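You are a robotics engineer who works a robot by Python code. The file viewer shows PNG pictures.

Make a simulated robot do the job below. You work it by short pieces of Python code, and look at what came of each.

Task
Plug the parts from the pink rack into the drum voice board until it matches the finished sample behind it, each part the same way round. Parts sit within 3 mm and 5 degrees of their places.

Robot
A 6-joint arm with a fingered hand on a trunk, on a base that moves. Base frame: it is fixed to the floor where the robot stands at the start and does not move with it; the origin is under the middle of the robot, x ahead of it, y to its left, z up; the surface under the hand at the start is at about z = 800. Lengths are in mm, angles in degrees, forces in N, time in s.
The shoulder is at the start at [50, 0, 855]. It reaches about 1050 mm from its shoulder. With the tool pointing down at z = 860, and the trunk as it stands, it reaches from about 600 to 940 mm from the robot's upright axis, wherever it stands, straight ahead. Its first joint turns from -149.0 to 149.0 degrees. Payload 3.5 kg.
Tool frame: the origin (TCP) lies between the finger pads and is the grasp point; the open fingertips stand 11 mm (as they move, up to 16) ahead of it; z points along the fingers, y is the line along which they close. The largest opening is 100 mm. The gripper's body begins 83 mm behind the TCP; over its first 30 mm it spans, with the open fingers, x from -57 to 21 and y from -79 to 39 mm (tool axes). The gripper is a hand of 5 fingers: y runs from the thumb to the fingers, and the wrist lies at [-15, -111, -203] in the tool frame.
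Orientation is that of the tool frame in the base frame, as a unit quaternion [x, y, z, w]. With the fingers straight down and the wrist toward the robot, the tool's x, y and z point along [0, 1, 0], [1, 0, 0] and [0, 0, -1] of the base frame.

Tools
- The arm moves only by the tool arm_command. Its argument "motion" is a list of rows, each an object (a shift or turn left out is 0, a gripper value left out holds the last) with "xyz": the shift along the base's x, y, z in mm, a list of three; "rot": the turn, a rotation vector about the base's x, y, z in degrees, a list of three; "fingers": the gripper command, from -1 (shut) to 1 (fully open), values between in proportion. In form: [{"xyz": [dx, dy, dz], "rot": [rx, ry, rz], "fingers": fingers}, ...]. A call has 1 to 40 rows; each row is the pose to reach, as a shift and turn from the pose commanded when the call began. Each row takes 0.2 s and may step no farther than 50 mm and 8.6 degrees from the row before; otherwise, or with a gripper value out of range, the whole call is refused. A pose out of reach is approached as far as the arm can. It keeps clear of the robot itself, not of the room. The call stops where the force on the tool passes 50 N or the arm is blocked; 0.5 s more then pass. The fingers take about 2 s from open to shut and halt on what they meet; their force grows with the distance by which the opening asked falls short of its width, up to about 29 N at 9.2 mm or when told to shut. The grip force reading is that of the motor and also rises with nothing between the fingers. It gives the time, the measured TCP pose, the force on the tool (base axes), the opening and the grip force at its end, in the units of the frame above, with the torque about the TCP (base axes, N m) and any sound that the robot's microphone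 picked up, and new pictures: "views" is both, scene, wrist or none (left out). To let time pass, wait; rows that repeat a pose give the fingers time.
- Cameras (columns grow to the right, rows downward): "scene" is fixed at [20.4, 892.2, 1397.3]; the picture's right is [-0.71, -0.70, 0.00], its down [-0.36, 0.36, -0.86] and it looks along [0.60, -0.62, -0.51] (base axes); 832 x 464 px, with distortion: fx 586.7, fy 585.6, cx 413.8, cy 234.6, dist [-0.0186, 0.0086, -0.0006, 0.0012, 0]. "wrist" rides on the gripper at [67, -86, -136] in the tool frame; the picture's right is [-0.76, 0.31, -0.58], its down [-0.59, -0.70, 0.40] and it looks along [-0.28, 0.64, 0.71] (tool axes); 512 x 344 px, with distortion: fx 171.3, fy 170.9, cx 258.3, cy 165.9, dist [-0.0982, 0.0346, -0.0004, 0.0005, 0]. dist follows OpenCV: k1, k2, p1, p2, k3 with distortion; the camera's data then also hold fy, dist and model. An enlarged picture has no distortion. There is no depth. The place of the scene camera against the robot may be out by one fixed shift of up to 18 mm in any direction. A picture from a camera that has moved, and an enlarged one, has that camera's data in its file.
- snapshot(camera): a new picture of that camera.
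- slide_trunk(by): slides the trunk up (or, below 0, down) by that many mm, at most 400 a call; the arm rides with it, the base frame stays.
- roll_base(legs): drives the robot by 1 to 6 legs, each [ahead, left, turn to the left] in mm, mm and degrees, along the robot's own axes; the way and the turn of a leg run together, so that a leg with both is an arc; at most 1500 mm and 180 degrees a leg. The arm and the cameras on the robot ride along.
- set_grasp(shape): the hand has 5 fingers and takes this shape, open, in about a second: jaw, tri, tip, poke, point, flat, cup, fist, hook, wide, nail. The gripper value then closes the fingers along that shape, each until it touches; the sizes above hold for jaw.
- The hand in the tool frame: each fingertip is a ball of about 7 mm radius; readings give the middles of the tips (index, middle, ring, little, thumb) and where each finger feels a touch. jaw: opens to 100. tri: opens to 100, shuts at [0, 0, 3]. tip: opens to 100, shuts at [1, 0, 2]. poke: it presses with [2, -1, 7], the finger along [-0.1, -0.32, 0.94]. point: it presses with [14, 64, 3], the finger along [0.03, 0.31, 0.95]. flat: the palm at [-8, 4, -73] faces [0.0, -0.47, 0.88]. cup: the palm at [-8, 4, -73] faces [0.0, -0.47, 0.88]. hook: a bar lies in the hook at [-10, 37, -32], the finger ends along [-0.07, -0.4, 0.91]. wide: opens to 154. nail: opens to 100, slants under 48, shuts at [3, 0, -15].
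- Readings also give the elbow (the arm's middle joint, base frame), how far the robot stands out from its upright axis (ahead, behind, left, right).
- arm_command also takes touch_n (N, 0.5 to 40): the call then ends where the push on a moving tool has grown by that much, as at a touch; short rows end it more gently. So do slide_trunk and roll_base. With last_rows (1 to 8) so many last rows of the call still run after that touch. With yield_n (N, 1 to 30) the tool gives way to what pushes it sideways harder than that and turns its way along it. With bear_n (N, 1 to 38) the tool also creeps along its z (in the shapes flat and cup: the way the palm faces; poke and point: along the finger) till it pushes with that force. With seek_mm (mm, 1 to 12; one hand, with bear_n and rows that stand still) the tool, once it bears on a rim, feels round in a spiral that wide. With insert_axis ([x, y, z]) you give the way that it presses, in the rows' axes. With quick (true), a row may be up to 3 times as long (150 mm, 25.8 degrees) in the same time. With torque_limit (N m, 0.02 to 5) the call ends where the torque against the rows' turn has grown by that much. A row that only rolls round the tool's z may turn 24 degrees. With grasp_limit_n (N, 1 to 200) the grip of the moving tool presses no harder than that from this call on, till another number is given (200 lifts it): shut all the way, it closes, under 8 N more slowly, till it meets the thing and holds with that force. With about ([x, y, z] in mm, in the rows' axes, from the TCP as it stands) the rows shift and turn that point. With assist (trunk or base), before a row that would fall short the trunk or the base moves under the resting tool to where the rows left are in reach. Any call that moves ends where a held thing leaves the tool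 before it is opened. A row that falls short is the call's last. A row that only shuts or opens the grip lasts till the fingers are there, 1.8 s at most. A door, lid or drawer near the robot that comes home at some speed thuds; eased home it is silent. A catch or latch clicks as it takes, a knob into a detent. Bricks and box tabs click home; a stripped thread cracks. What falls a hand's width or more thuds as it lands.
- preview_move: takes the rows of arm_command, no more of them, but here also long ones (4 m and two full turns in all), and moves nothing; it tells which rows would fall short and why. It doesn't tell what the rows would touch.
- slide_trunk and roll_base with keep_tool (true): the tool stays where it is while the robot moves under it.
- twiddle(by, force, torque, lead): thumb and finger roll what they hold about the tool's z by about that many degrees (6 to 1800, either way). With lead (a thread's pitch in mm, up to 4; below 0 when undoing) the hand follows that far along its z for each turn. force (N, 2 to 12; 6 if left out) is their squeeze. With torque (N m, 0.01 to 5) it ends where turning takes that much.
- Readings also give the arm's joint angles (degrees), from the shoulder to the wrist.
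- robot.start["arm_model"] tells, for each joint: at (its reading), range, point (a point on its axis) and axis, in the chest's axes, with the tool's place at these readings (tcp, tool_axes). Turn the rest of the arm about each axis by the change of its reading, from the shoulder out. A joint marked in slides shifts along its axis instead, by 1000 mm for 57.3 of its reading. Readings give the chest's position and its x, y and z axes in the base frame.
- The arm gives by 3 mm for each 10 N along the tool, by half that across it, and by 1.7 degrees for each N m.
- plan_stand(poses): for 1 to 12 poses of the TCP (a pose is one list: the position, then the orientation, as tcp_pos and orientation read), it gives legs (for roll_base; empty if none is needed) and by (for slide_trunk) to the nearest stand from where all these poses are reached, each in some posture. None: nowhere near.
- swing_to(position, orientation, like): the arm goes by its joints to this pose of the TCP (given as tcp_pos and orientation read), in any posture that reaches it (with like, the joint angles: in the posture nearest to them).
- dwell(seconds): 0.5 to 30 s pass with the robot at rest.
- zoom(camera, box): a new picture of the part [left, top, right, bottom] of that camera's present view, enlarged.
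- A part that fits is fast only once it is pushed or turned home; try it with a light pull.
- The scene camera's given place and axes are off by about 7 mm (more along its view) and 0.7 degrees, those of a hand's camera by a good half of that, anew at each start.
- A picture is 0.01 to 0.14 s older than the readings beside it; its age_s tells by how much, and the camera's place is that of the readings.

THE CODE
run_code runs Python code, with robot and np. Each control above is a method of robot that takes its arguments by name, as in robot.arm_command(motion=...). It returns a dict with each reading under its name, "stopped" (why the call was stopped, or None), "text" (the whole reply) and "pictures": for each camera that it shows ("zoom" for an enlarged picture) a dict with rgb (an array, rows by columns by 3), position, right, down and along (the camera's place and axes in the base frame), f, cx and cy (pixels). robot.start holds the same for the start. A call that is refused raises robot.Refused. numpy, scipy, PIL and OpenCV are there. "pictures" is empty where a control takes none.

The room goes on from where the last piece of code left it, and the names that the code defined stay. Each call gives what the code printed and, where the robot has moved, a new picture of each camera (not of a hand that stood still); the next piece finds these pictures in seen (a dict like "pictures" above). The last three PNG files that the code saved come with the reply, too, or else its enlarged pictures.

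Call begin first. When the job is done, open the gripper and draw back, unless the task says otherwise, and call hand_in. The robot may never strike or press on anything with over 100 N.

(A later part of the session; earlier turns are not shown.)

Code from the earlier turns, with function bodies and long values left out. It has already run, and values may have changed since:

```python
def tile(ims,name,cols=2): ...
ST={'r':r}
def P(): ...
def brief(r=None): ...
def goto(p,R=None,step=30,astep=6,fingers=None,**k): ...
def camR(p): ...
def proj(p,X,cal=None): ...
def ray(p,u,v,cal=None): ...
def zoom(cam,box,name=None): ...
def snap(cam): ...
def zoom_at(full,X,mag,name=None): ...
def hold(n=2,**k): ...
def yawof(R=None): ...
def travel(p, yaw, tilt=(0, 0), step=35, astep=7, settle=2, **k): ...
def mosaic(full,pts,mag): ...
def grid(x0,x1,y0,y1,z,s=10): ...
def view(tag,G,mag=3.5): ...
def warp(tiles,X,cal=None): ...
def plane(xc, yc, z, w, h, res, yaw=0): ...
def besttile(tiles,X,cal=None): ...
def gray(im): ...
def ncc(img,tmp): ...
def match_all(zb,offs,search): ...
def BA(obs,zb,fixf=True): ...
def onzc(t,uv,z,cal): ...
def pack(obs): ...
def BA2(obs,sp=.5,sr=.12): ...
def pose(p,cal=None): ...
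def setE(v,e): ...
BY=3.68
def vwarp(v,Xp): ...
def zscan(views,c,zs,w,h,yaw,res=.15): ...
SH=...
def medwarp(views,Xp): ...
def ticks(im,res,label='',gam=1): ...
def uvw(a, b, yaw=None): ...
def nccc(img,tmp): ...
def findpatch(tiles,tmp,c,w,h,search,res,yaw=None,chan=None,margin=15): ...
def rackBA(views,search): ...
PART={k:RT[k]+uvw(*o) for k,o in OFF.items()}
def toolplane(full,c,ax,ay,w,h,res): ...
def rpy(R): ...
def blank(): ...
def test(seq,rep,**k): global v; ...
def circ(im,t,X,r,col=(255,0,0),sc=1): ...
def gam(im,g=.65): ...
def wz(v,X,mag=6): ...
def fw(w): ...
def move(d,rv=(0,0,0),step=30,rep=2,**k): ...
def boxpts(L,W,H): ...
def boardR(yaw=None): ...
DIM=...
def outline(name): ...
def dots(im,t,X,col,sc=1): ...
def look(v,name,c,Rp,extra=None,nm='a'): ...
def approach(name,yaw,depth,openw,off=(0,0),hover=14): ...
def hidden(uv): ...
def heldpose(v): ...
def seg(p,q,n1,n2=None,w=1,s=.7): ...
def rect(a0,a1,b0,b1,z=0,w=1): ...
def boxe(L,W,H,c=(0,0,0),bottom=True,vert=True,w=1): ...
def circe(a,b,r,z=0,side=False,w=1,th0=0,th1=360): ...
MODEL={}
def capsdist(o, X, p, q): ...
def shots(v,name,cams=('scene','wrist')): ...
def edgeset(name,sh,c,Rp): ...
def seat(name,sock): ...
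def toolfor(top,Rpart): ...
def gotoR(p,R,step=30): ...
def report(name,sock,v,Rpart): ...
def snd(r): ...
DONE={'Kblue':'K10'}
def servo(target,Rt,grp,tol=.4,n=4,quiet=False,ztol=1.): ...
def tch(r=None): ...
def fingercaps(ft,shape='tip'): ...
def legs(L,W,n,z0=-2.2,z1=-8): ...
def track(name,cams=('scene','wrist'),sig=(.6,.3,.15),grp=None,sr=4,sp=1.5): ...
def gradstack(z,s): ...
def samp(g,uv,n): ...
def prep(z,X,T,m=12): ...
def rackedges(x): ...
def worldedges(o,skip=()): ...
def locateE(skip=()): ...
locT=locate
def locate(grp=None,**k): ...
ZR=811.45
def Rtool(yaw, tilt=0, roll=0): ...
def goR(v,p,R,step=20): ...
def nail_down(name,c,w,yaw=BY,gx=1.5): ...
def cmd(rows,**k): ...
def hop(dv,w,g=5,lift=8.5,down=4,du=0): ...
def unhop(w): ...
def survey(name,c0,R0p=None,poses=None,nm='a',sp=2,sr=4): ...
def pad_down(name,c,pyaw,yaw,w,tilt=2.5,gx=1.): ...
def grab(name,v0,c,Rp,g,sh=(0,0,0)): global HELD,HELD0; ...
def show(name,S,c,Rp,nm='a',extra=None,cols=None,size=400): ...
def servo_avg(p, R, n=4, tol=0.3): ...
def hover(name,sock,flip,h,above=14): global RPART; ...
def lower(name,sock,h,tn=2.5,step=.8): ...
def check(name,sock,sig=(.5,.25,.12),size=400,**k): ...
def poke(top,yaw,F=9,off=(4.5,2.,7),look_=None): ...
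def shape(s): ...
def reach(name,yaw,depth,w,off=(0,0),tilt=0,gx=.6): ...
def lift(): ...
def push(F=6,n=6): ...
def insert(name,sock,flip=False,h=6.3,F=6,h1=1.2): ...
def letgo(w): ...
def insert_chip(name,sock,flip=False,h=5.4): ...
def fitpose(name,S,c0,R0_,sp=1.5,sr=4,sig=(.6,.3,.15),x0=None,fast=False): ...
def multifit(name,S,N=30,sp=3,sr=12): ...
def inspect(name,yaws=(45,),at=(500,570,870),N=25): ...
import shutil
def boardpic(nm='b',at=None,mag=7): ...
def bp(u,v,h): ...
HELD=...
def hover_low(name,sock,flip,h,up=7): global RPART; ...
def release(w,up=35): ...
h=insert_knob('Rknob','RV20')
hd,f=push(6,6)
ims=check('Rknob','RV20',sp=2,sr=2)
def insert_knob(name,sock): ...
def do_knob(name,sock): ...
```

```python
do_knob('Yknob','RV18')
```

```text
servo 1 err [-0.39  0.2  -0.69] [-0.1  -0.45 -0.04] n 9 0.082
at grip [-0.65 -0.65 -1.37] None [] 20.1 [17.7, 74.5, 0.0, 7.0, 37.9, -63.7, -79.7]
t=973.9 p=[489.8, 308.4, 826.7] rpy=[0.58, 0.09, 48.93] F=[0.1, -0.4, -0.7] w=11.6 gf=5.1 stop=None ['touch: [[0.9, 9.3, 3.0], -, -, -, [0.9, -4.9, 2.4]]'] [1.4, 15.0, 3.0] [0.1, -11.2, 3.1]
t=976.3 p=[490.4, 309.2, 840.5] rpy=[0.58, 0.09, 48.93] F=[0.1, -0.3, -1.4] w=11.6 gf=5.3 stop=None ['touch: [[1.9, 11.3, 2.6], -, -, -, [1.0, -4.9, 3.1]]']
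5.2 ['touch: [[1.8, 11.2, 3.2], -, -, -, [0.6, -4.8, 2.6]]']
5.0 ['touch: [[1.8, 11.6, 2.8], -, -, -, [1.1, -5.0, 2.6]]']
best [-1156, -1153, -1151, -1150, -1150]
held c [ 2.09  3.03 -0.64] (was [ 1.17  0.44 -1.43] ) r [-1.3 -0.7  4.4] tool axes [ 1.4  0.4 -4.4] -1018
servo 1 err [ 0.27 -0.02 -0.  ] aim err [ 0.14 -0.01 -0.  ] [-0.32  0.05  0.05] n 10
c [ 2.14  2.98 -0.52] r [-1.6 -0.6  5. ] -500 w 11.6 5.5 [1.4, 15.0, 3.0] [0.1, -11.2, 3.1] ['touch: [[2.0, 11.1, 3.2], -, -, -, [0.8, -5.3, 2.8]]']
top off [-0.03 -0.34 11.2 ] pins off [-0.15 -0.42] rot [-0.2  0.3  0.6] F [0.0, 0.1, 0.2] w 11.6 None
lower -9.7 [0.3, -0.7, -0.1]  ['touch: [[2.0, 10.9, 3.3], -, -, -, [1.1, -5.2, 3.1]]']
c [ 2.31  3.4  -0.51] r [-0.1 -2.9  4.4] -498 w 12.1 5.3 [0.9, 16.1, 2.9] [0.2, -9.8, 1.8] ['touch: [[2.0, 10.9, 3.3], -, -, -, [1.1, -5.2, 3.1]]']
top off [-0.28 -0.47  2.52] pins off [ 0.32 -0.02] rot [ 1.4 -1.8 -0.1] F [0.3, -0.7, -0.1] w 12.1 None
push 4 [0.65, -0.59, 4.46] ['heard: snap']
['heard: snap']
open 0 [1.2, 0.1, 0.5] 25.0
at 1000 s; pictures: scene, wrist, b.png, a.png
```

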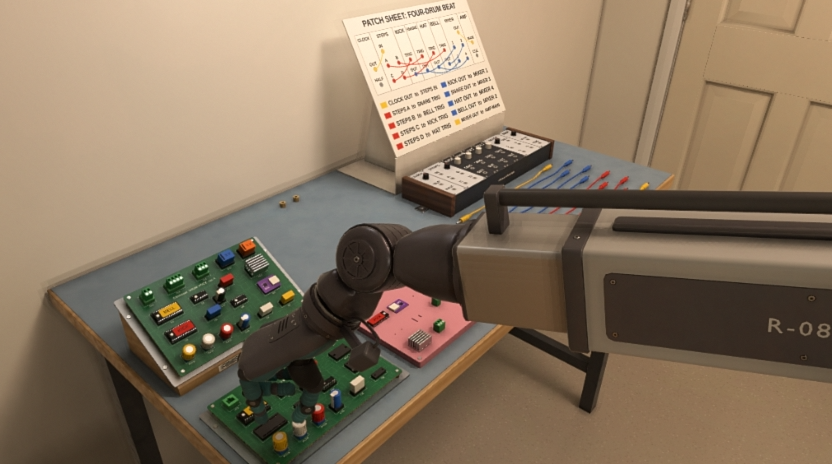

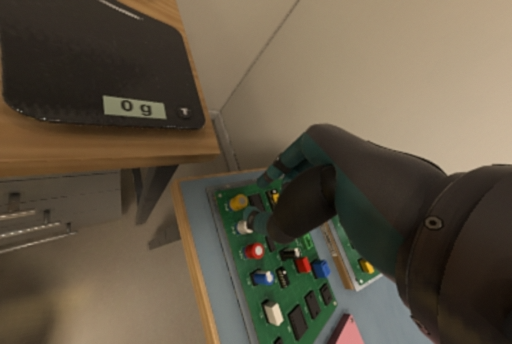

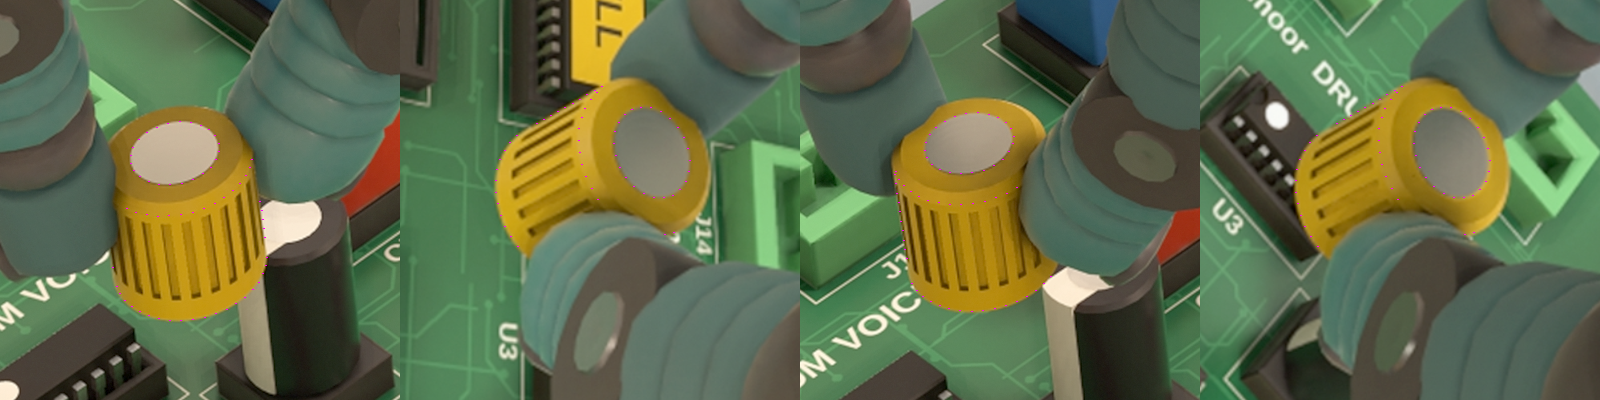

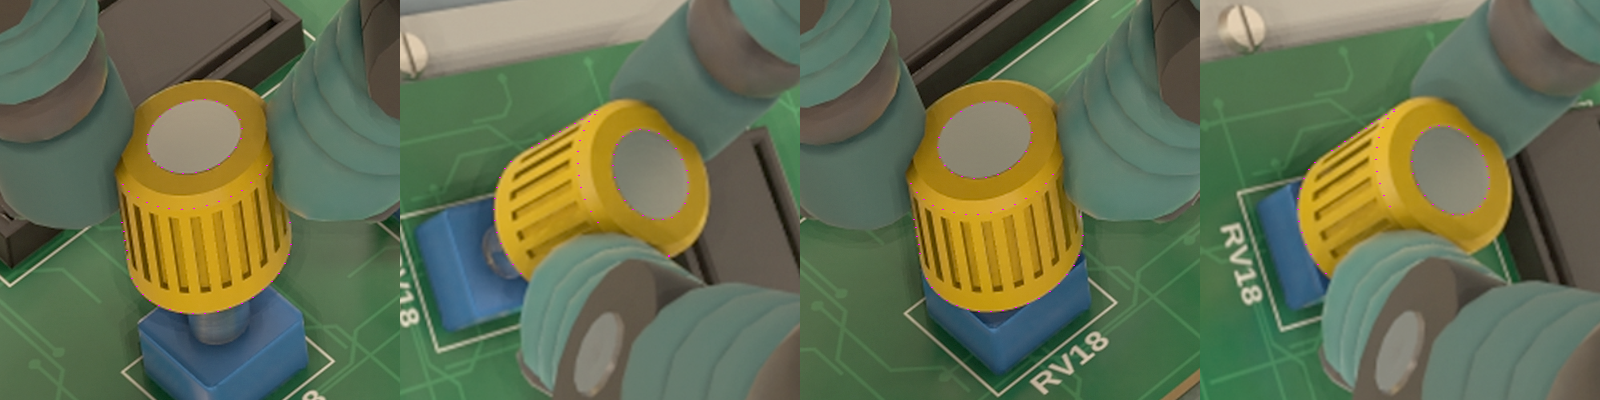

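```python
travel((540,400,885),0)
v0=reach('Korange',-90+BY,4.2,24,gx=.4)
look(v0,'Korange',PART['Korange'],boardR(),nm='b')
grab('Korange',v0,PART['Korange'],boardR(),5.5);lift();move([0,0,10],rep=0)
S=inspect('Korange',(30,80),at=(520,510,878),N=10)
```

```text
servo 3 err [ 0.09  0.39 -0.47] [-0.1   0.11 -0.21] n 4 0.02
at grip [-0.06  0.13  0.25] None [] 23.8 [1.1, 76.2, 0.0, 11.7, -37.9, -76.4, 95.1]
t=1013.3 p=[560.7, 272.1, 826.0] rpy=[0.24, 0.22, -86.1] F=[0.0, 1.8, 0.1] w=15.5 gf=5.2 stop=None ['touch: [[0.8, 10.4, 2.5], -, -, -, [0.0, -8.7, 2.5]]'] [1.1, 15.2, 3.1] [-0.5, -15.2, 2.7]
lift [-0.4, 0.2, 0.4] 5.5 ['touch: [[1.1, 11.5, 2.8], -, -, -, [-1.2, -9.1, 2.9]]'] [1.1, 15.2, 3.1] [-0.5, -15.2, 2.7]
5.8 ['touch: [[0.5, 11.3, 4.0], -, -, -, [-0.3, -9.4, 2.9]]']
5.7 ['touch: [[1.1, 11.2, 3.2], -, -, -, [0.1, -9.4, 3.3]]']
best [-1162, -1162, -1159, -1153, -1151]
held c [ 0.19  0.96 -0.4 ] (was [ 0.46 -0.33 -1.25] ) r [0.5 0.5 0.9] tool axes [ 0.5  0.5 -0.9] -1002
at 1024 s; pictures: scene, wrist, b.png, a.png
```

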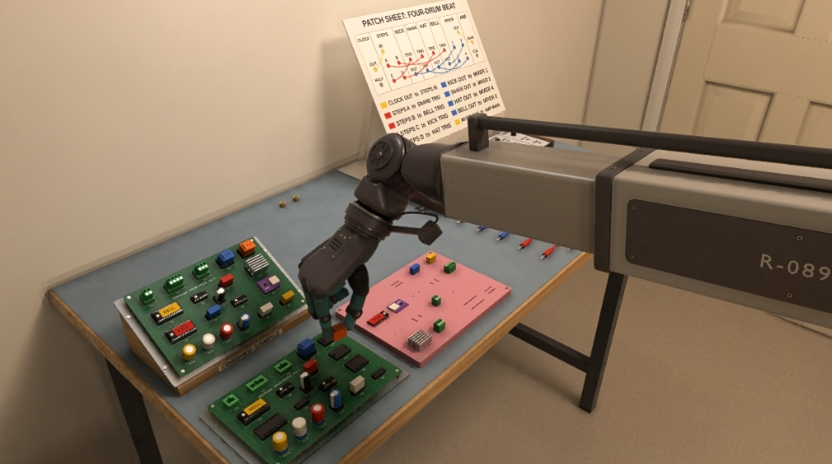

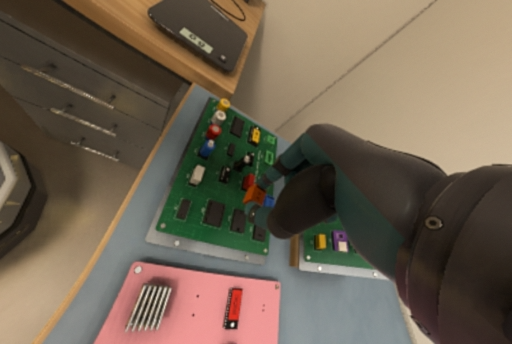

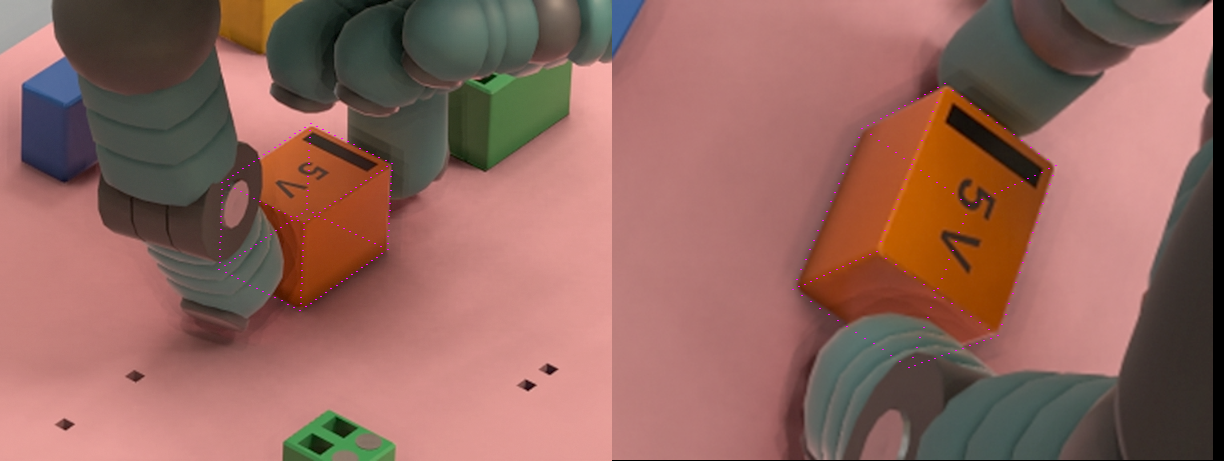

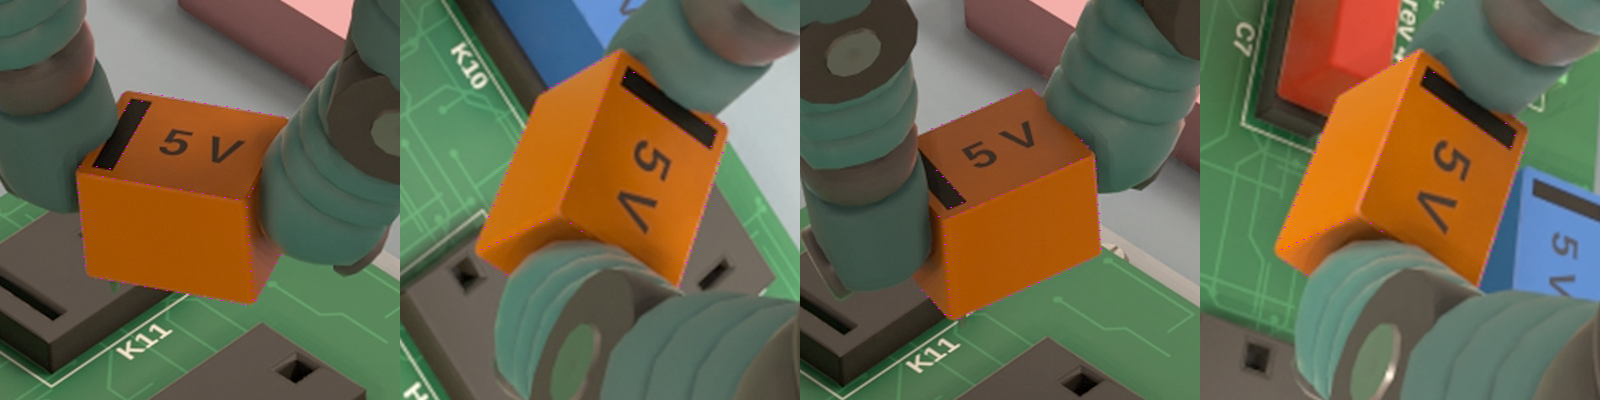

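```python
def insert(name,sock,flip=False,h=6.3,F=6,h1=1.2,slack=1.6):
    v=hover(name,sock,flip,h);c0,R0h=HELD['c'].copy(),HELD['R']
    if not tch(): raise RuntimeError('lost')
    ims=check(name,sock,sp=.4,sr=1.5)
    c,Rp=heldpose(ST['v']);off=c+Rp.apply([0,0,-DIM[name][2]-3])-seat(name,sock)
    c_,Rp_=ST['v']['true']+ST['v']['Rt'].apply(c0),ST['v']['Rt']*R0h;off0=c_+Rp_.apply([0,0,-DIM[name][2]-3])-seat(name,sock)
    if np.linalg.norm((off-off0)[:2])>.9: tile(ims,'a',4);raise RuntimeError('shifted')
    ST['aimerr']=ST['aimerr']-.5*(off-off0)*[1,1,0]
    lower(name,sock,h1);heard=[t for t in tch() if 'heard' in t];ims+=check(name,sock,sp=1,sr=3)
    c,_=heldpose(ST['v']);hh=c[2]-seat(name,sock)[2];tile(ims,'a',4)
    if hh>h1+slack or ST['r']['stopped']: print('NOT IN',hh);return False
    hd,f=push(F);heard+=hd;ST['f']=f;return heard
h=insert('Korange','K11',flip=True,h=6.8);print(h)
assert h
shutil.copy('a.png','b.png');letgo(24.5);DONE['Korange']='K11'
travel((540,400,885),0)
v0=reach('T4',-90+BY,3.3,24.5,gx=.4)
grab('T4',v0,PART['T4'],boardR(),5.5)
r=move([0,0,10],step=1.4,rep=1,touch_n=6);print(brief()[:140],tch());assert tch() and not r['stopped']
move([0,0,880-P()[2]],step=8,rep=0)
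S=inspect('T4',(30,80),at=(520,520,882),N=10)
```

```text
servo 1 err [-0.01  0.31 -0.67] aim err [-0.    0.16 -0.33] [ 0.09  0.03 -0.15] n 19
c [ 0.2   1.1  -0.42] r [0.7 0.5 0.8] -510 w 14.8 5.3 [1.5, 16.8, 2.8] [0.2, -15.1, 3.1] ['touch: [[1.6, 11.3, 3.2], -, -, -, [0.2, -8.8, 3.2]]']
top off [ 0.17 -0.03  7.48] pins off [ 0.21 -0.06] rot [-0.1 -0.1  0.1] F [0.5, -0.1, -0.3] w 14.8 None
lower -6.28 [0.5, 0.8, 0.0]  ['touch: [[0.8, 10.7, 2.5], -, -, -, [-0.1, -9.2, 3.0]]']
c [ 0.23  1.14 -0.4 ] r [-0.   0.3  1. ] -510 w 14.8 5.0 [1.5, 16.8, 2.8] [0.2, -15.1, 3.1] ['touch: [[0.8, 10.7, 2.5], -, -, -, [-0.1, -9.2, 3.0]]']
top off [ 0.06 -0.58  2.  ] pins off [ 0.03 -0.39] rot [0.6 0.1 0.3] F [0.5, 0.8, 0.0] w 14.8 None
push 3 [1.3, -0.21, 4.48] ['heard: snap']
['heard: snap']
open 0 [-0.7, -0.8, -0.3] 25.6
servo 3 err [-0.05  0.08  0.38] [ 0.09 -0.24  0.24] n 549 0
at grip [-0.42  0.38 -0.48] None [] 25.6 [4.8, 76.4, 0.0, 12.0, -38.3, -75.0, 92.2]
t=1052.3 p=[564.8, 225.1, 826.4] rpy=[-0.46, -0.22, -86.56] F=[0.3, 0.0, -0.1] w=15.0 gf=6.1 stop=None ['touch: [[0.6, 9.4, 3.4], -, -, -, [-0.4, -9.8, 3.1]]'] [0.3, 14.8, 2.8] [0.3, -15.4, 3.5]
t=1054.3 p=[565.0, 226.6, 835.2] rpy=[-0.46, -0.22, -86.56] F=[0.3, 0.5, -0.4] w=15.0 gf=5.5 stop=None ['touch: [[0.7, 10.3, 2.7], -, -, -, [-0.1, -10.1, 3.1]]']
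5.7 ['touch: [[0.9, 10.0, 2.5], -, -, -, [-0.6, -10.4, 3.1]]']
5.8 ['touch: [[1.5, 10.5, 2.8], -, -, -, [0.3, -9.9, 2.8]]']
best [-1499, -1491, -1486, -1479, -1477]
held c [0.87 0.37 0.39] (was [ 0.82 -0.58  0.38] ) r [0.3 0.6 0.8] tool axes [ 0.5  0.3 -0.8] -1281
at 1064 s; pictures: scene, wrist, b.png, a.png
```

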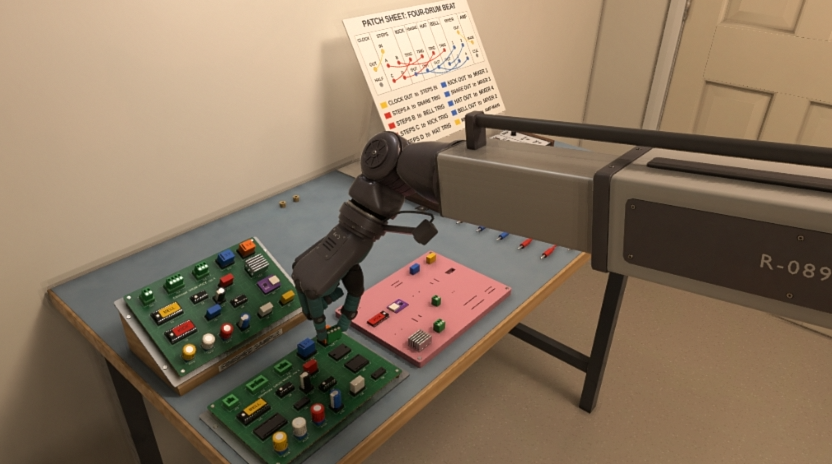

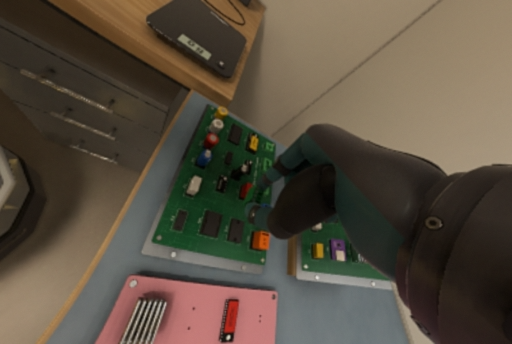

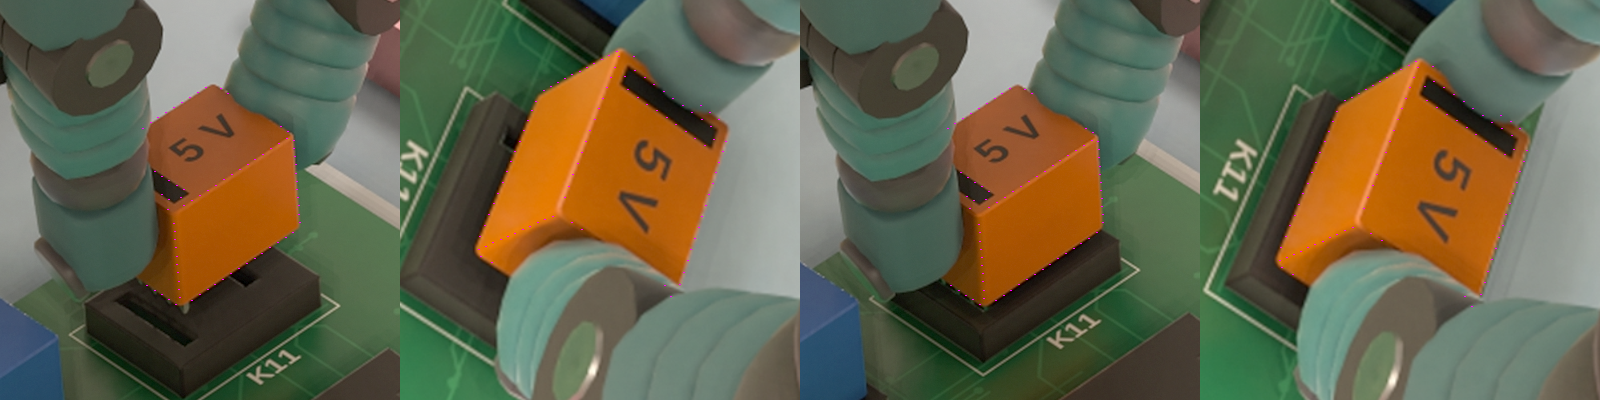

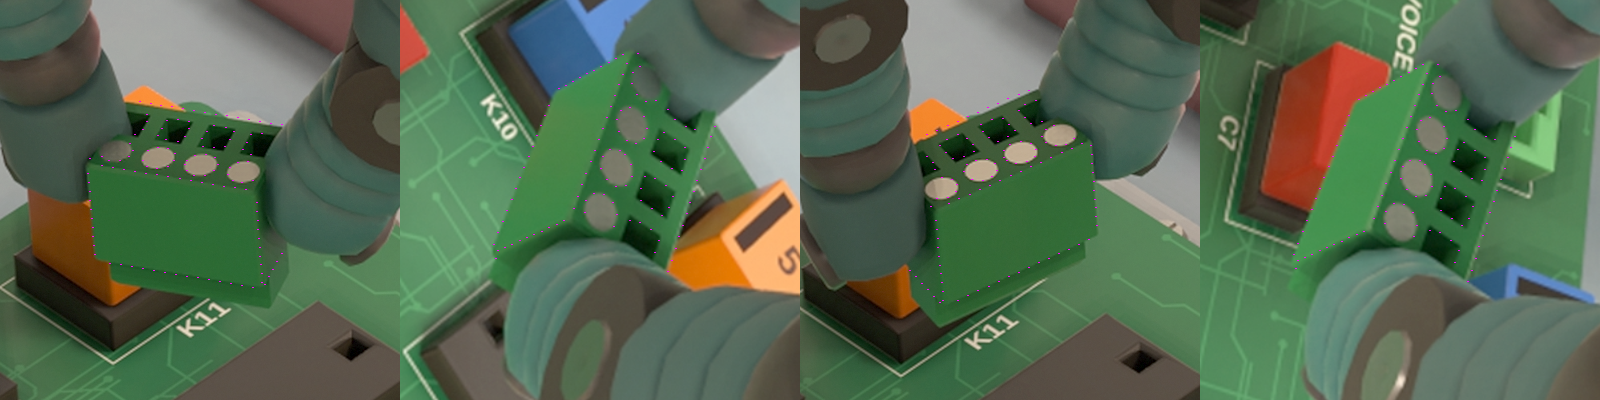

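```python
B_=boxpts(19.3,6,3)+[0,0,-17.2];Ns=np.array([[0,-1,0],[1,0,0],[0,1,0],[-1,0,0.]])
MODEL['tg']=[seg(B_[i+4],B_[(i+1)%4+4],Ns[i],Ns[i]) for i in range(4)]+[seg(B_[i]+[0,0,1],B_[i+4],Ns[i],Ns[i-1],w=2,s=.4) for i in range(4)];DIM['tg']=DIM['T4']
c,Rp,x,fn=fitpose('tg',S,HELD['c'],HELD['R'],2,.2,(.6,.3,.15));print(HELD['R'].inv().apply(x[:3]),x[3:]);show('tg',S,c,Rp);
```

```text
[-0.073  0.287  0.802] [0.027 0.076 0.115]
at 1064 s; pictures: a.png
```

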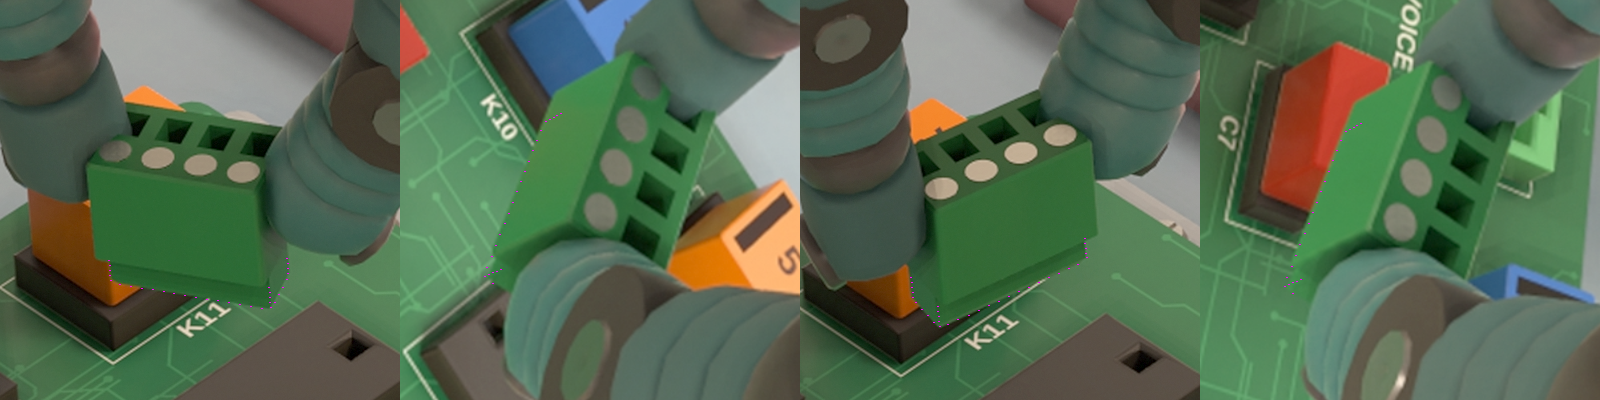

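```python
h=insert('T4','J14',flip=True,h=8.3);print(h)
assert h
shutil.copy('a.png','b.png');letgo(26);DONE['T4']='J14'
v0=reach('T3',90+BY,3.3,19.5,gx=.6)
grab('T3',v0,PART['T3'],boardR(),4.5)
r=move([0,0,10],step=1.4,rep=1,touch_n=6);print(brief()[:140],tch());assert tch() and not r['stopped']
move([0,0,880-P()[2]],step=8,rep=0)
S=inspect('T3',(80,35),at=(520,520,882),N=14)
```

```text
servo 1 err [ 0.02 -0.01  0.13] aim err [ 0.01 -0.    0.07] [-0.11 -0.19 -0.26] n 17
c [0.94 0.3  0.36] r [0.4 0.6 0.9] -624 w 14.8 5.4 [0.3, 14.8, 2.8] [0.3, -15.4, 3.5] ['touch: [[0.9, 9.5, 3.0], -, -, -, [0.1, -9.8, 2.8]]']
top off [ 0.07 -0.1   8.2 ] pins off [ 0.04 -0.2 ] rot [-0.3  0.1  0.3] F [0.2, -0.4, -0.1] w 14.8 None
lower -7.0 [-0.5, 0.3, 0.5]  ['touch: [[0.9, 9.9, 3.8], -, -, -, [0.2, -10.6, 2.7]]']
c [0.91 0.08 0.21] r [2.  0.7 0.6] -627 w 14.7 5.5 [0.3, 14.8, 2.8] [0.3, -15.4, 3.5] ['touch: [[0.9, 9.9, 3.8], -, -, -, [0.2, -10.6, 2.7]]']
top off [-0.36  0.86  1.82] pins off [-0.36  0.28] rot [-1.9 -0.   0. ] F [-0.5, 0.3, 0.5] w 14.7 None
push 3 [-1.1, -0.47, 4.21] ['heard: snap']
['heard: snap']
open 0 [0.3, -0.7, -0.2] 27.6
servo 3 err [-1.26 -0.55  2.18] [-0.11 -0.26  0.38] n 4 0.063
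at grip [-2.04 -0.05 -1.1 ] None [] 24.0 [13.3, 75.8, 0.0, 10.3, 35.5, -88.3, -110.8]
again [-0.24  0.02 -1.41]
t=1089.7 p=[474.3, 355.8, 827.2] rpy=[0.34, -0.12, 93.32] F=[-0.5, -1.0, 1.3] w=9.9 gf=4.6 stop=None ['touch: [[1.4, 9.5, 2.0], -, -, -, [0.0, -5.6, 3.7]]'] [0.9, 14.1, 3.2] [0.5, -10.9, 2.6]
t=1091.6 p=[476.2, 356.0, 836.8] rpy=[0.34, -0.12, 93.32] F=[0.8, 0.2, -0.2] w=9.9 gf=4.6 stop=None ['touch: [[0.7, 10.0, 2.1], -, -, -, [0.1, -6.1, 3.9]]']
4.4 ['touch: [[0.8, 10.3, 2.6], -, -, -, [0.3, -6.2, 4.6]]']
4.7 ['touch: [[0.5, 10.1, 2.6], -, -, -, [-0.6, -5.8, 3.8]]']
best [-1067, -1061, -1057, -1055, -1054]
held c [0.01 2.34 1.83] (was [ 0.83 -0.22  1.31] ) r [-0.9 -4.1  0.6] tool axes [ 4.2  0.9 -0.5] -875
at 1099 s; pictures: scene, wrist, b.png, a.png
```

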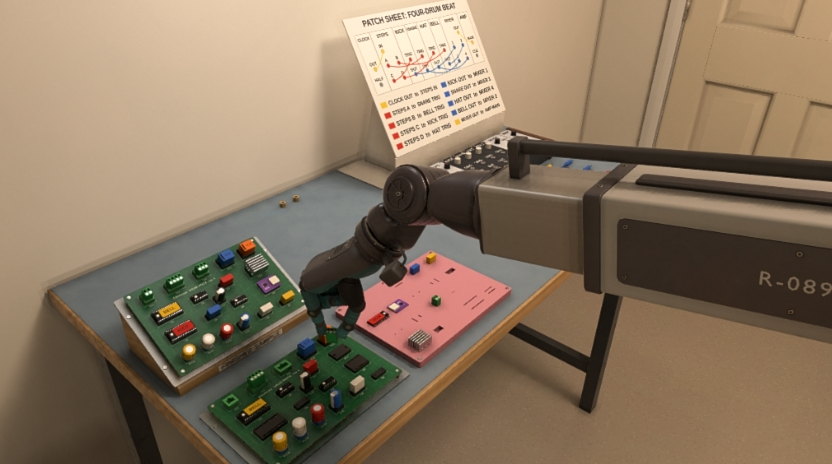

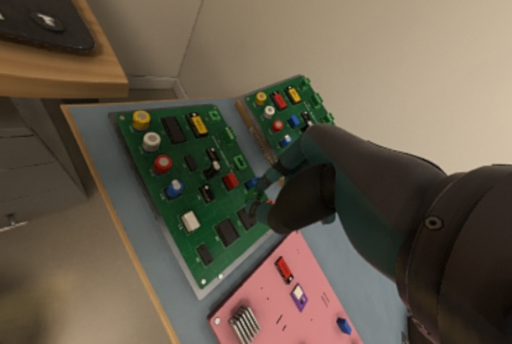

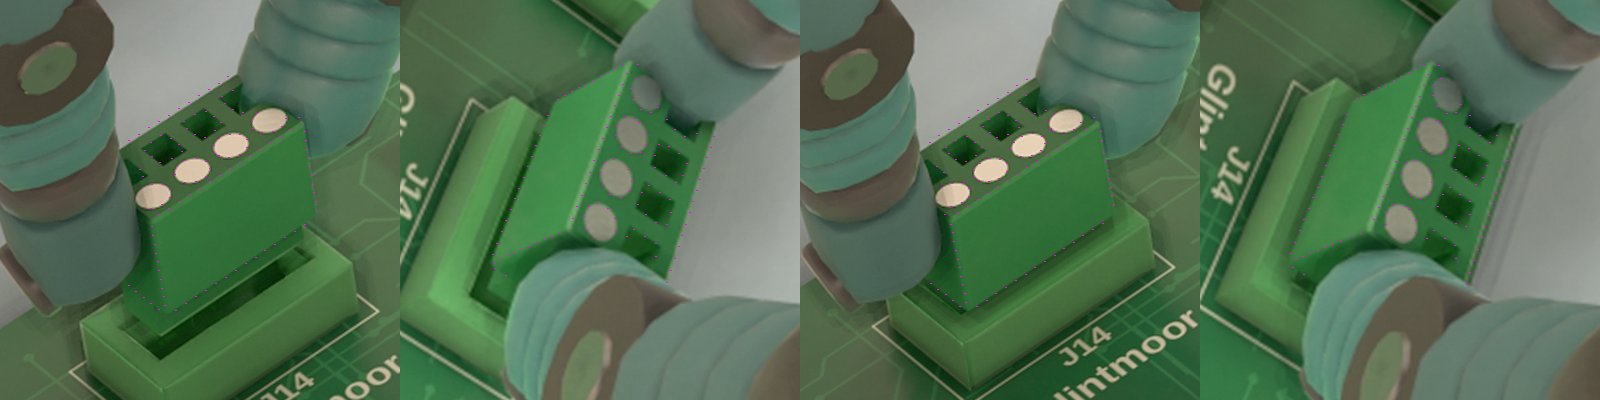

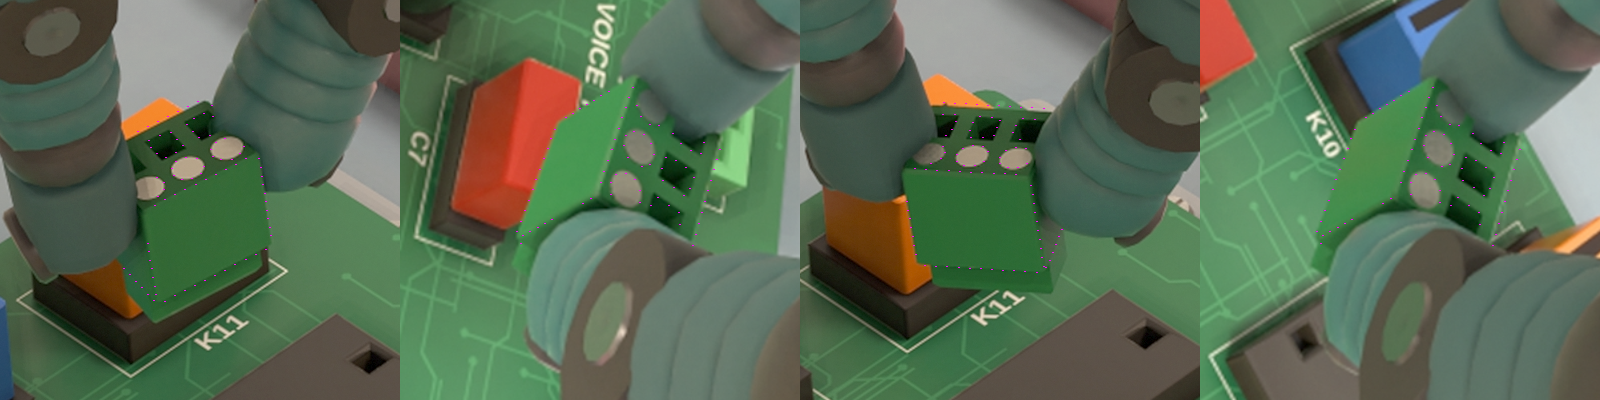

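```python
def locate(grp=None,**k):
    k.setdefault('search',5.5)
    try: v=locT(grp,**k)
    except Exception as ex: v=dict(n=0,rms=9)
    if (v['n']<8 or v['rms']>.08) and P()[1]<455: v=locateE()
    return v
h=insert('T3','J15',h=8.3);print(h)
assert h
shutil.copy('a.png','b.png');letgo(22);DONE['T3']='J15'
v0=reach('T2',BY,3.6,16,gx=.6)
grab('T2',v0,PART['T2'],boardR(),3.5)
r=move([0,0,10],step=1.4,rep=1,touch_n=6);print(brief()[:140],tch());assert tch() and not r['stopped']
move([0,0,880-P()[2]],step=8,rep=0)
S=inspect('T2',(20,70),at=(520,520,882),N=20)
```

```text
servo 2 err [0.2  0.33 0.11] aim err [0.07 0.11 0.04] [-0.06 -0.17 -0.18] n 19
c [0.23 2.13 1.83] r [-0.9 -3.6  0.3] -436 w 9.8 4.4 [0.9, 14.1, 3.2] [0.3, -12.0, 2.7] ['touch: [[0.6, 10.0, 3.1], -, -, -, [0.4, -5.9, 3.3]]']
top off [ 0.53 -0.46  8.19] pins off [ 0.33 -0.5 ] rot [-0.2  0.7 -0.1] F [-0.5, -0.6, -0.2] w 9.8 None
lower -6.99 [-0.1, -0.7, 0.6]  ['touch: [[0.9, 8.7, 3.2], -, -, -, [-0.5, -5.7, 3.6]]']
c [0.2  2.   1.74] r [ 1.5 -4.1  0.3] -419 w 9.7 4.6 [0.9, 14.1, 3.2] [0.3, -12.0, 2.7] ['touch: [[0.9, 8.7, 3.2], -, -, -, [-0.5, -5.7, 3.6]]']
top off [-0.42 -0.96  1.32] pins off [-0.45 -0.27] rot [ 2.3  0.1 -0.1] F [-0.1, -0.7, 0.6] w 9.7 None
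push 3 [1.34, -1.16, 4.28] ['heard: snap']
['heard: snap']
still touching ['touch: [-, -, -, -, [0.1, -30.2, -1.0]]'] [-0.3, 1.4, 1.4] [-0.8, 18.1, 4.6] [-0.1, -19.6, 3.2]
open 4 [-0.3, 1.4, 1.4] 21.5
servo 3 err [ 0.49 -0.01  1.37] [-0.05  0.07  0.15] n 1015 0
at grip [-0.81 -0.5  -0.78] None [] 15.6 [10.8, 73.3, 0.0, 4.9, 13.4, -37.8, -21.5]
again [ 0.52  0.74 -1.39]
t=1129.5 p=[518.7, 312.4, 827.1] rpy=[0.0, 0.0, 3.49] F=[0.2, 0.1, 0.4] w=7.6 gf=3.5 stop=None ['touch: [[0.8, 7.1, 1.9], -, -, -, [-0.5, -6.4, 3.2]]'] [0.8, 12.0, 2.9] [0.6, -12.1, 3.3]
t=1131.8 p=[519.1, 311.9, 835.3] rpy=[0.08, -0.08, 3.49] F=[-0.4, -0.4, -0.1] w=7.6 gf=4.1 stop=None ['touch: [[1.7, 7.4, 1.9], -, -, -, [-0.1, -4.8, 2.3]]']
3.7 ['touch: [[0.3, 6.7, 2.0], -, -, -, [-0.6, -4.2, 3.6]]']
3.3 ['touch: [[0.6, 7.3, 2.5], -, -, -, [0.1, -4.3, 2.3]]']
best [-749, -749, -747, -745, -743]
held c [-0.28  1.03  0.8 ] (was [ 0.08 -0.94  0.99] ) r [-3.7  0.1  1.6] tool axes [ 3.7  0.1 -1.6] -629
at 1139 s; pictures: scene, wrist, b.png, a.png
```

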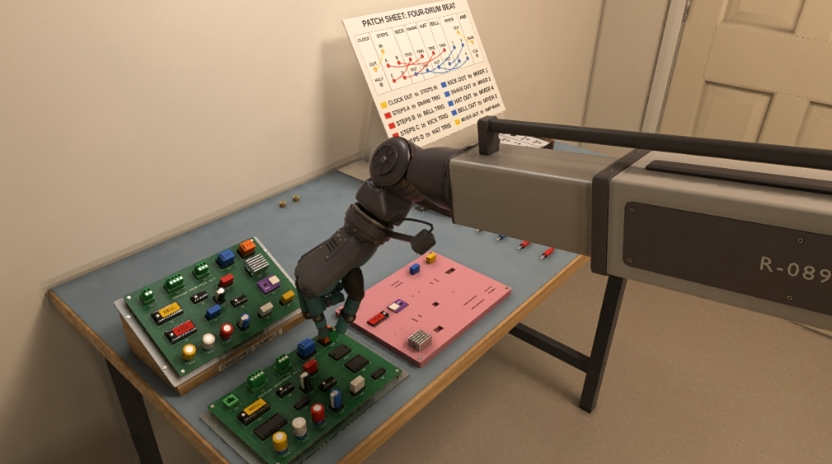

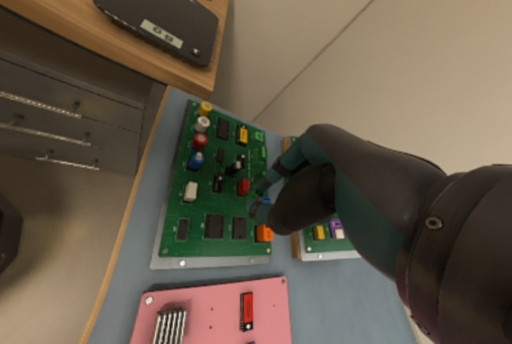

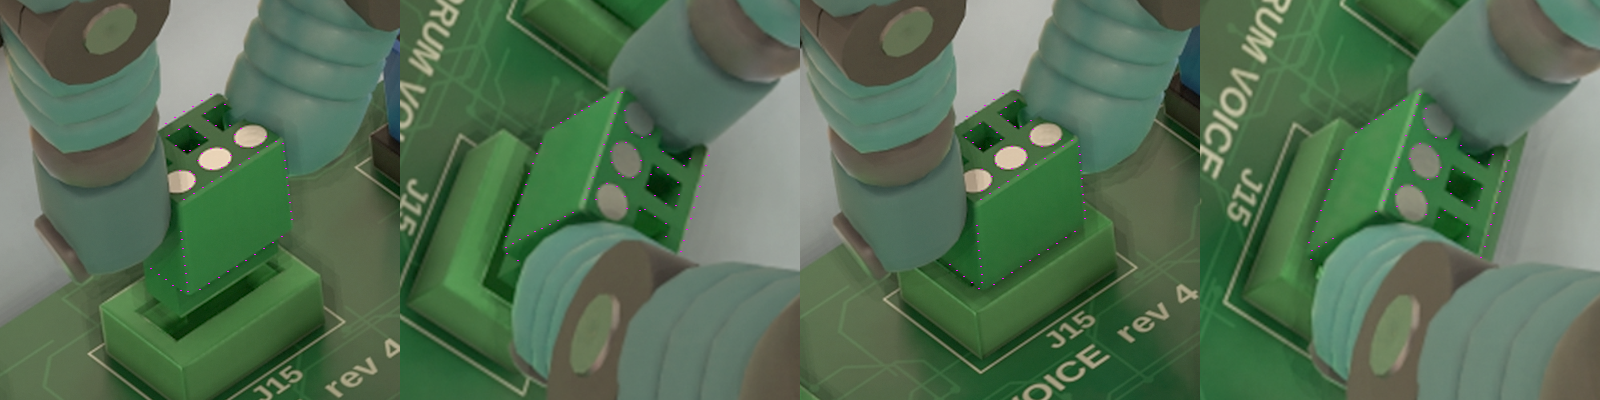

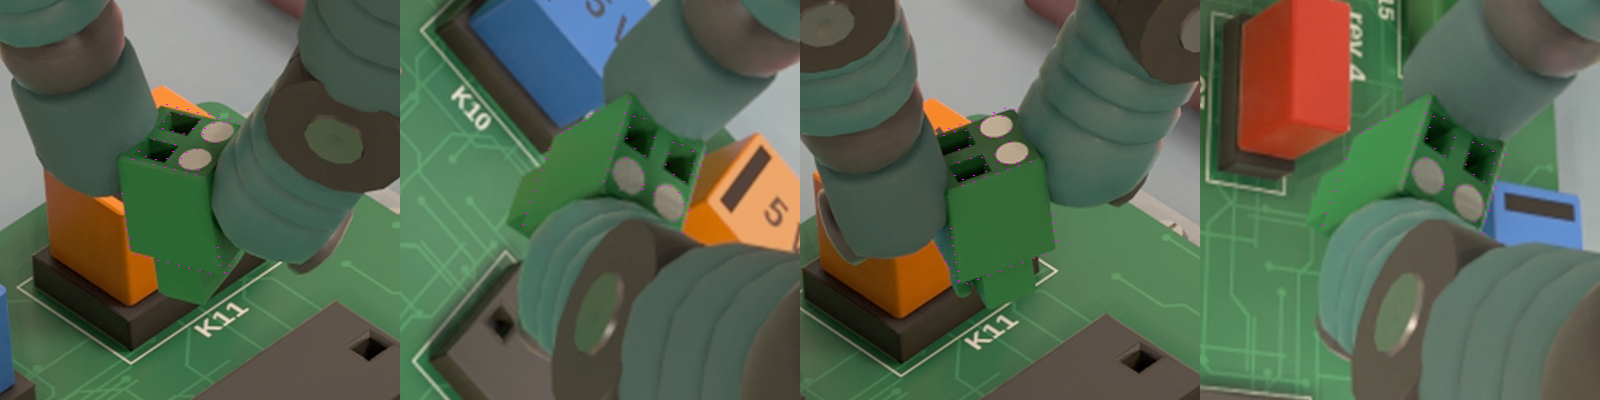

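```python
h=insert('T2','J13',h=8.3);print(h)
assert h
shutil.copy('a.png','b.png');letgo(19);DONE['T2']='J13'
travel((560,370,882),BY);boardpic('c',mag=4);shape('nail');cmd([{'fingers':fw(31)}]);hold(2)
v0=nail_down('DAC',PART['DAC']+uvw(1.5,0),31)
look(v0,'DAC',PART['DAC'],boardR());
```

```text
servo 2 err [ 0.17 -0.39 -0.05] aim err [ 0.06 -0.13 -0.02] [-0.09  0.22 -0.18] n 10
c [-0.13  0.9   0.79] r [-4.1 -0.1  2.2] -223 w 7.6 3.2 [0.8, 12.0, 2.9] [0.2, -10.9, 3.4] ['touch: [[1.2, 7.0, 1.6], -, -, -, [0.2, -5.2, 2.7]]']
top off [-0.56 -0.26  8.35] pins off [-0.51 -0.34] rot [-0.3 -0.2  0.8] F [0.7, -0.2, 0.0] w 7.6 None
lower -7.15 [-0.9, -0.4, 0.0]  ['touch: [[1.0, 6.9, 2.7], -, -, -, [0.7, -6.6, 3.3]]']
c [-0.15  0.85  0.75] r [-6.4 -0.1  1.8] -200 w 7.6 3.2 [0.8, 12.0, 2.9] [0.2, -10.9, 3.4] ['touch: [[1.0, 6.9, 2.7], -, -, -, [0.7, -6.6, 3.3]]']
top off [-0.53  0.28  0.57] pins off [-0.5  -0.49] rot [-2.5 -0.1  0.4] F [-0.9, -0.4, 0.0] w 7.6 None
push 3 [-0.36, -0.87, 4.78] ['heard: snap']
['heard: snap']
open 0 [0.4, 0.5, 0.4] 26.2
servo 3 err [-0.29 -0.5   0.44] [ 0.14 -0.34 -0.13] n 843 0
t=1169.0 p=[559.5, 358.5, 805.3] rpy=[-0.11, -0.73, 3.81] F=[0.0, 0.2, 1.4] w=31.0 gf=0.1 stop=stopped in row  ['touch: [[5.2, 23.2, -5.7], -, -, -, -]']
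t=1169.6 p=[559.4, 358.3, 805.3] rpy=[-0.11, -0.89, 3.81] F=[1.2, -0.5, 5.0] w=30.9 gf=0.1 stop=None ['touch: [[4.8, 23.4, -5.1], -, -, -, -]']
[0.862 1.218 1.466] [-0.072 -0.88   3.791] 811
at 1170 s; pictures: scene, wrist, b.png, c.png, a.png
```

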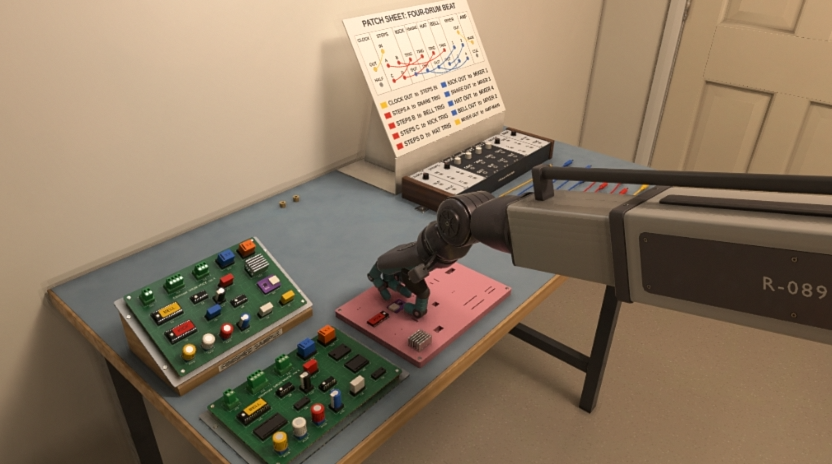

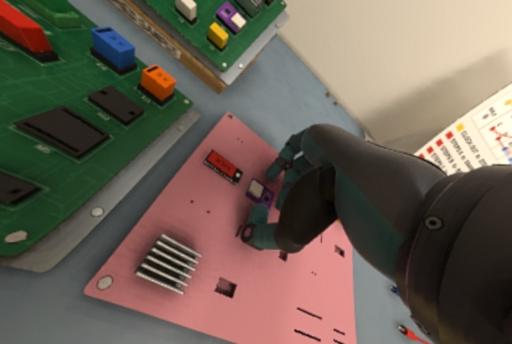

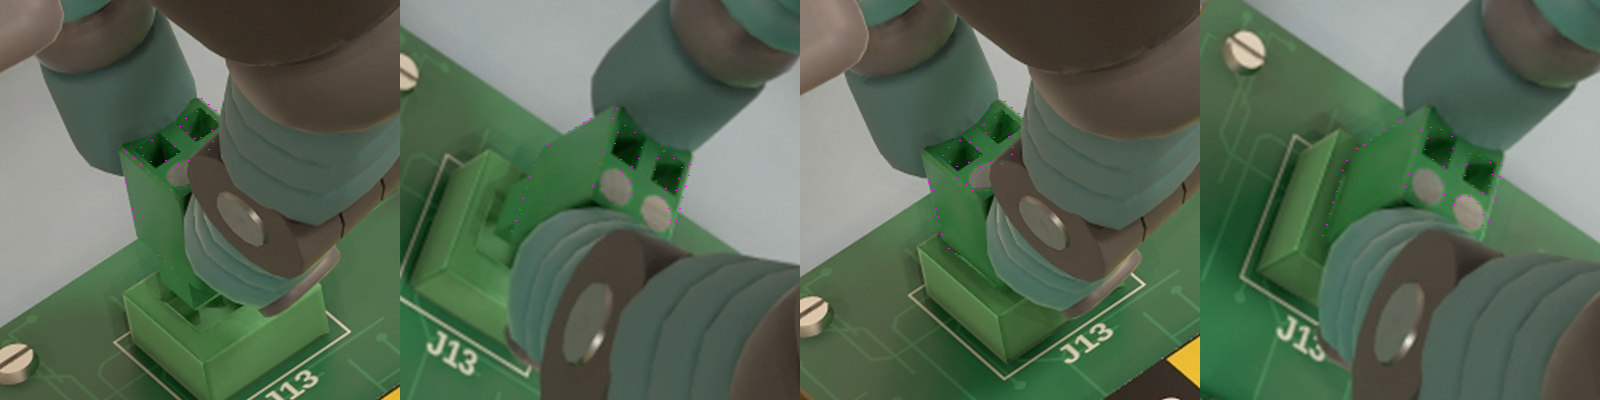

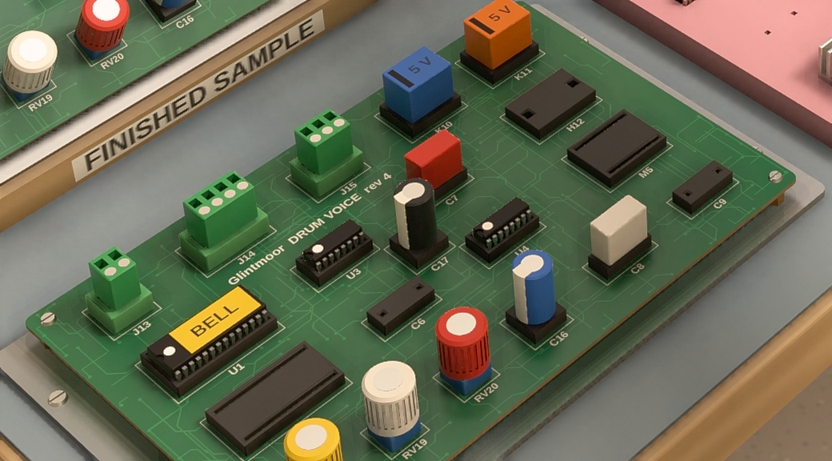

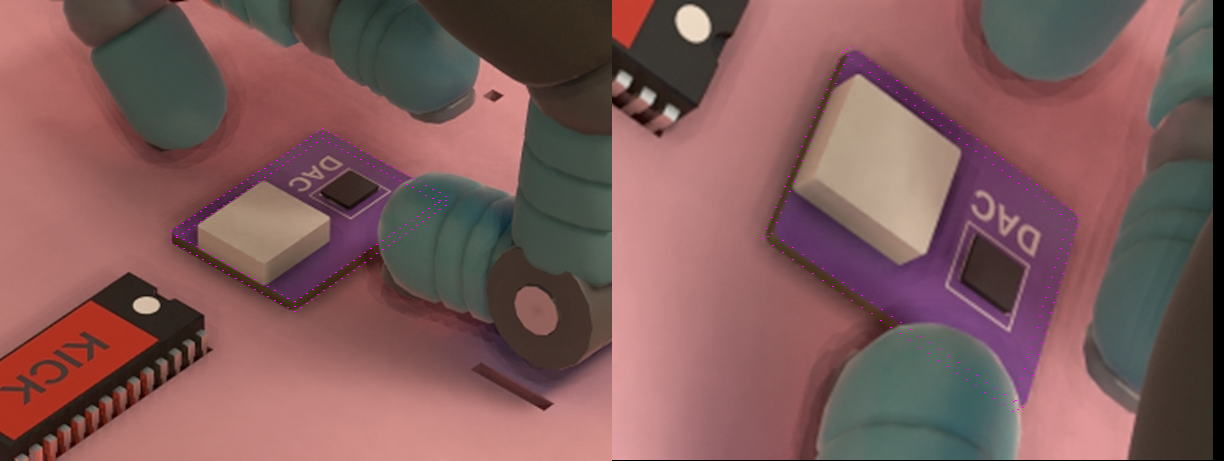

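```python
def nail_set(c,yaw,tilt,roll,zs,gx=0.):
    R=Rtool(yaw,tilt,roll);tg=np.r_[c[:2],zs]-R.apply([gx,.8,-6.3])
    v=locate(None);goR(v,tg+[0,0,5],R,step=3);v=servo(tg+[0,0,4],R,None,n=2,tol=.6)
    r=move([0,0,-7],step=.6,rep=0,touch_n=2.5);print(tch())
    r=move([0,0,-1.5]);print(brief()[:140],tch(),r['fingertips'][0],r['fingertips'][4])
    v0=locate(None);print(v0['true']-tg);ST['tg']=tg;return v0
move([0,0,4])
v0=nail_set(PART['DAC'],BY,-2.3,8,ZR)
look(v0,'DAC',PART['DAC'],boardR());
```

```text
servo 2 err [-0.24  0.54  0.63] [-0.03  0.17  0.07] n 785 0
['touch: [-, -, -, -, [-1.2, -24.3, -7.5]]']
t=1176.1 p=[555.0, 359.1, 806.7] rpy=[8.21, -2.38, 3.65] F=[0.8, -0.1, 4.1] w=31.9 gf=0.0 stop=None ['touch: [-, -, -, -, [-1.8, -24.2, -7.3]]'] [2.2, 22.6, -14.1] [2.3, -22.4, -15.3]
[-0.202 -1.477  0.133]
at 1176 s; pictures: scene, wrist, a.png
```

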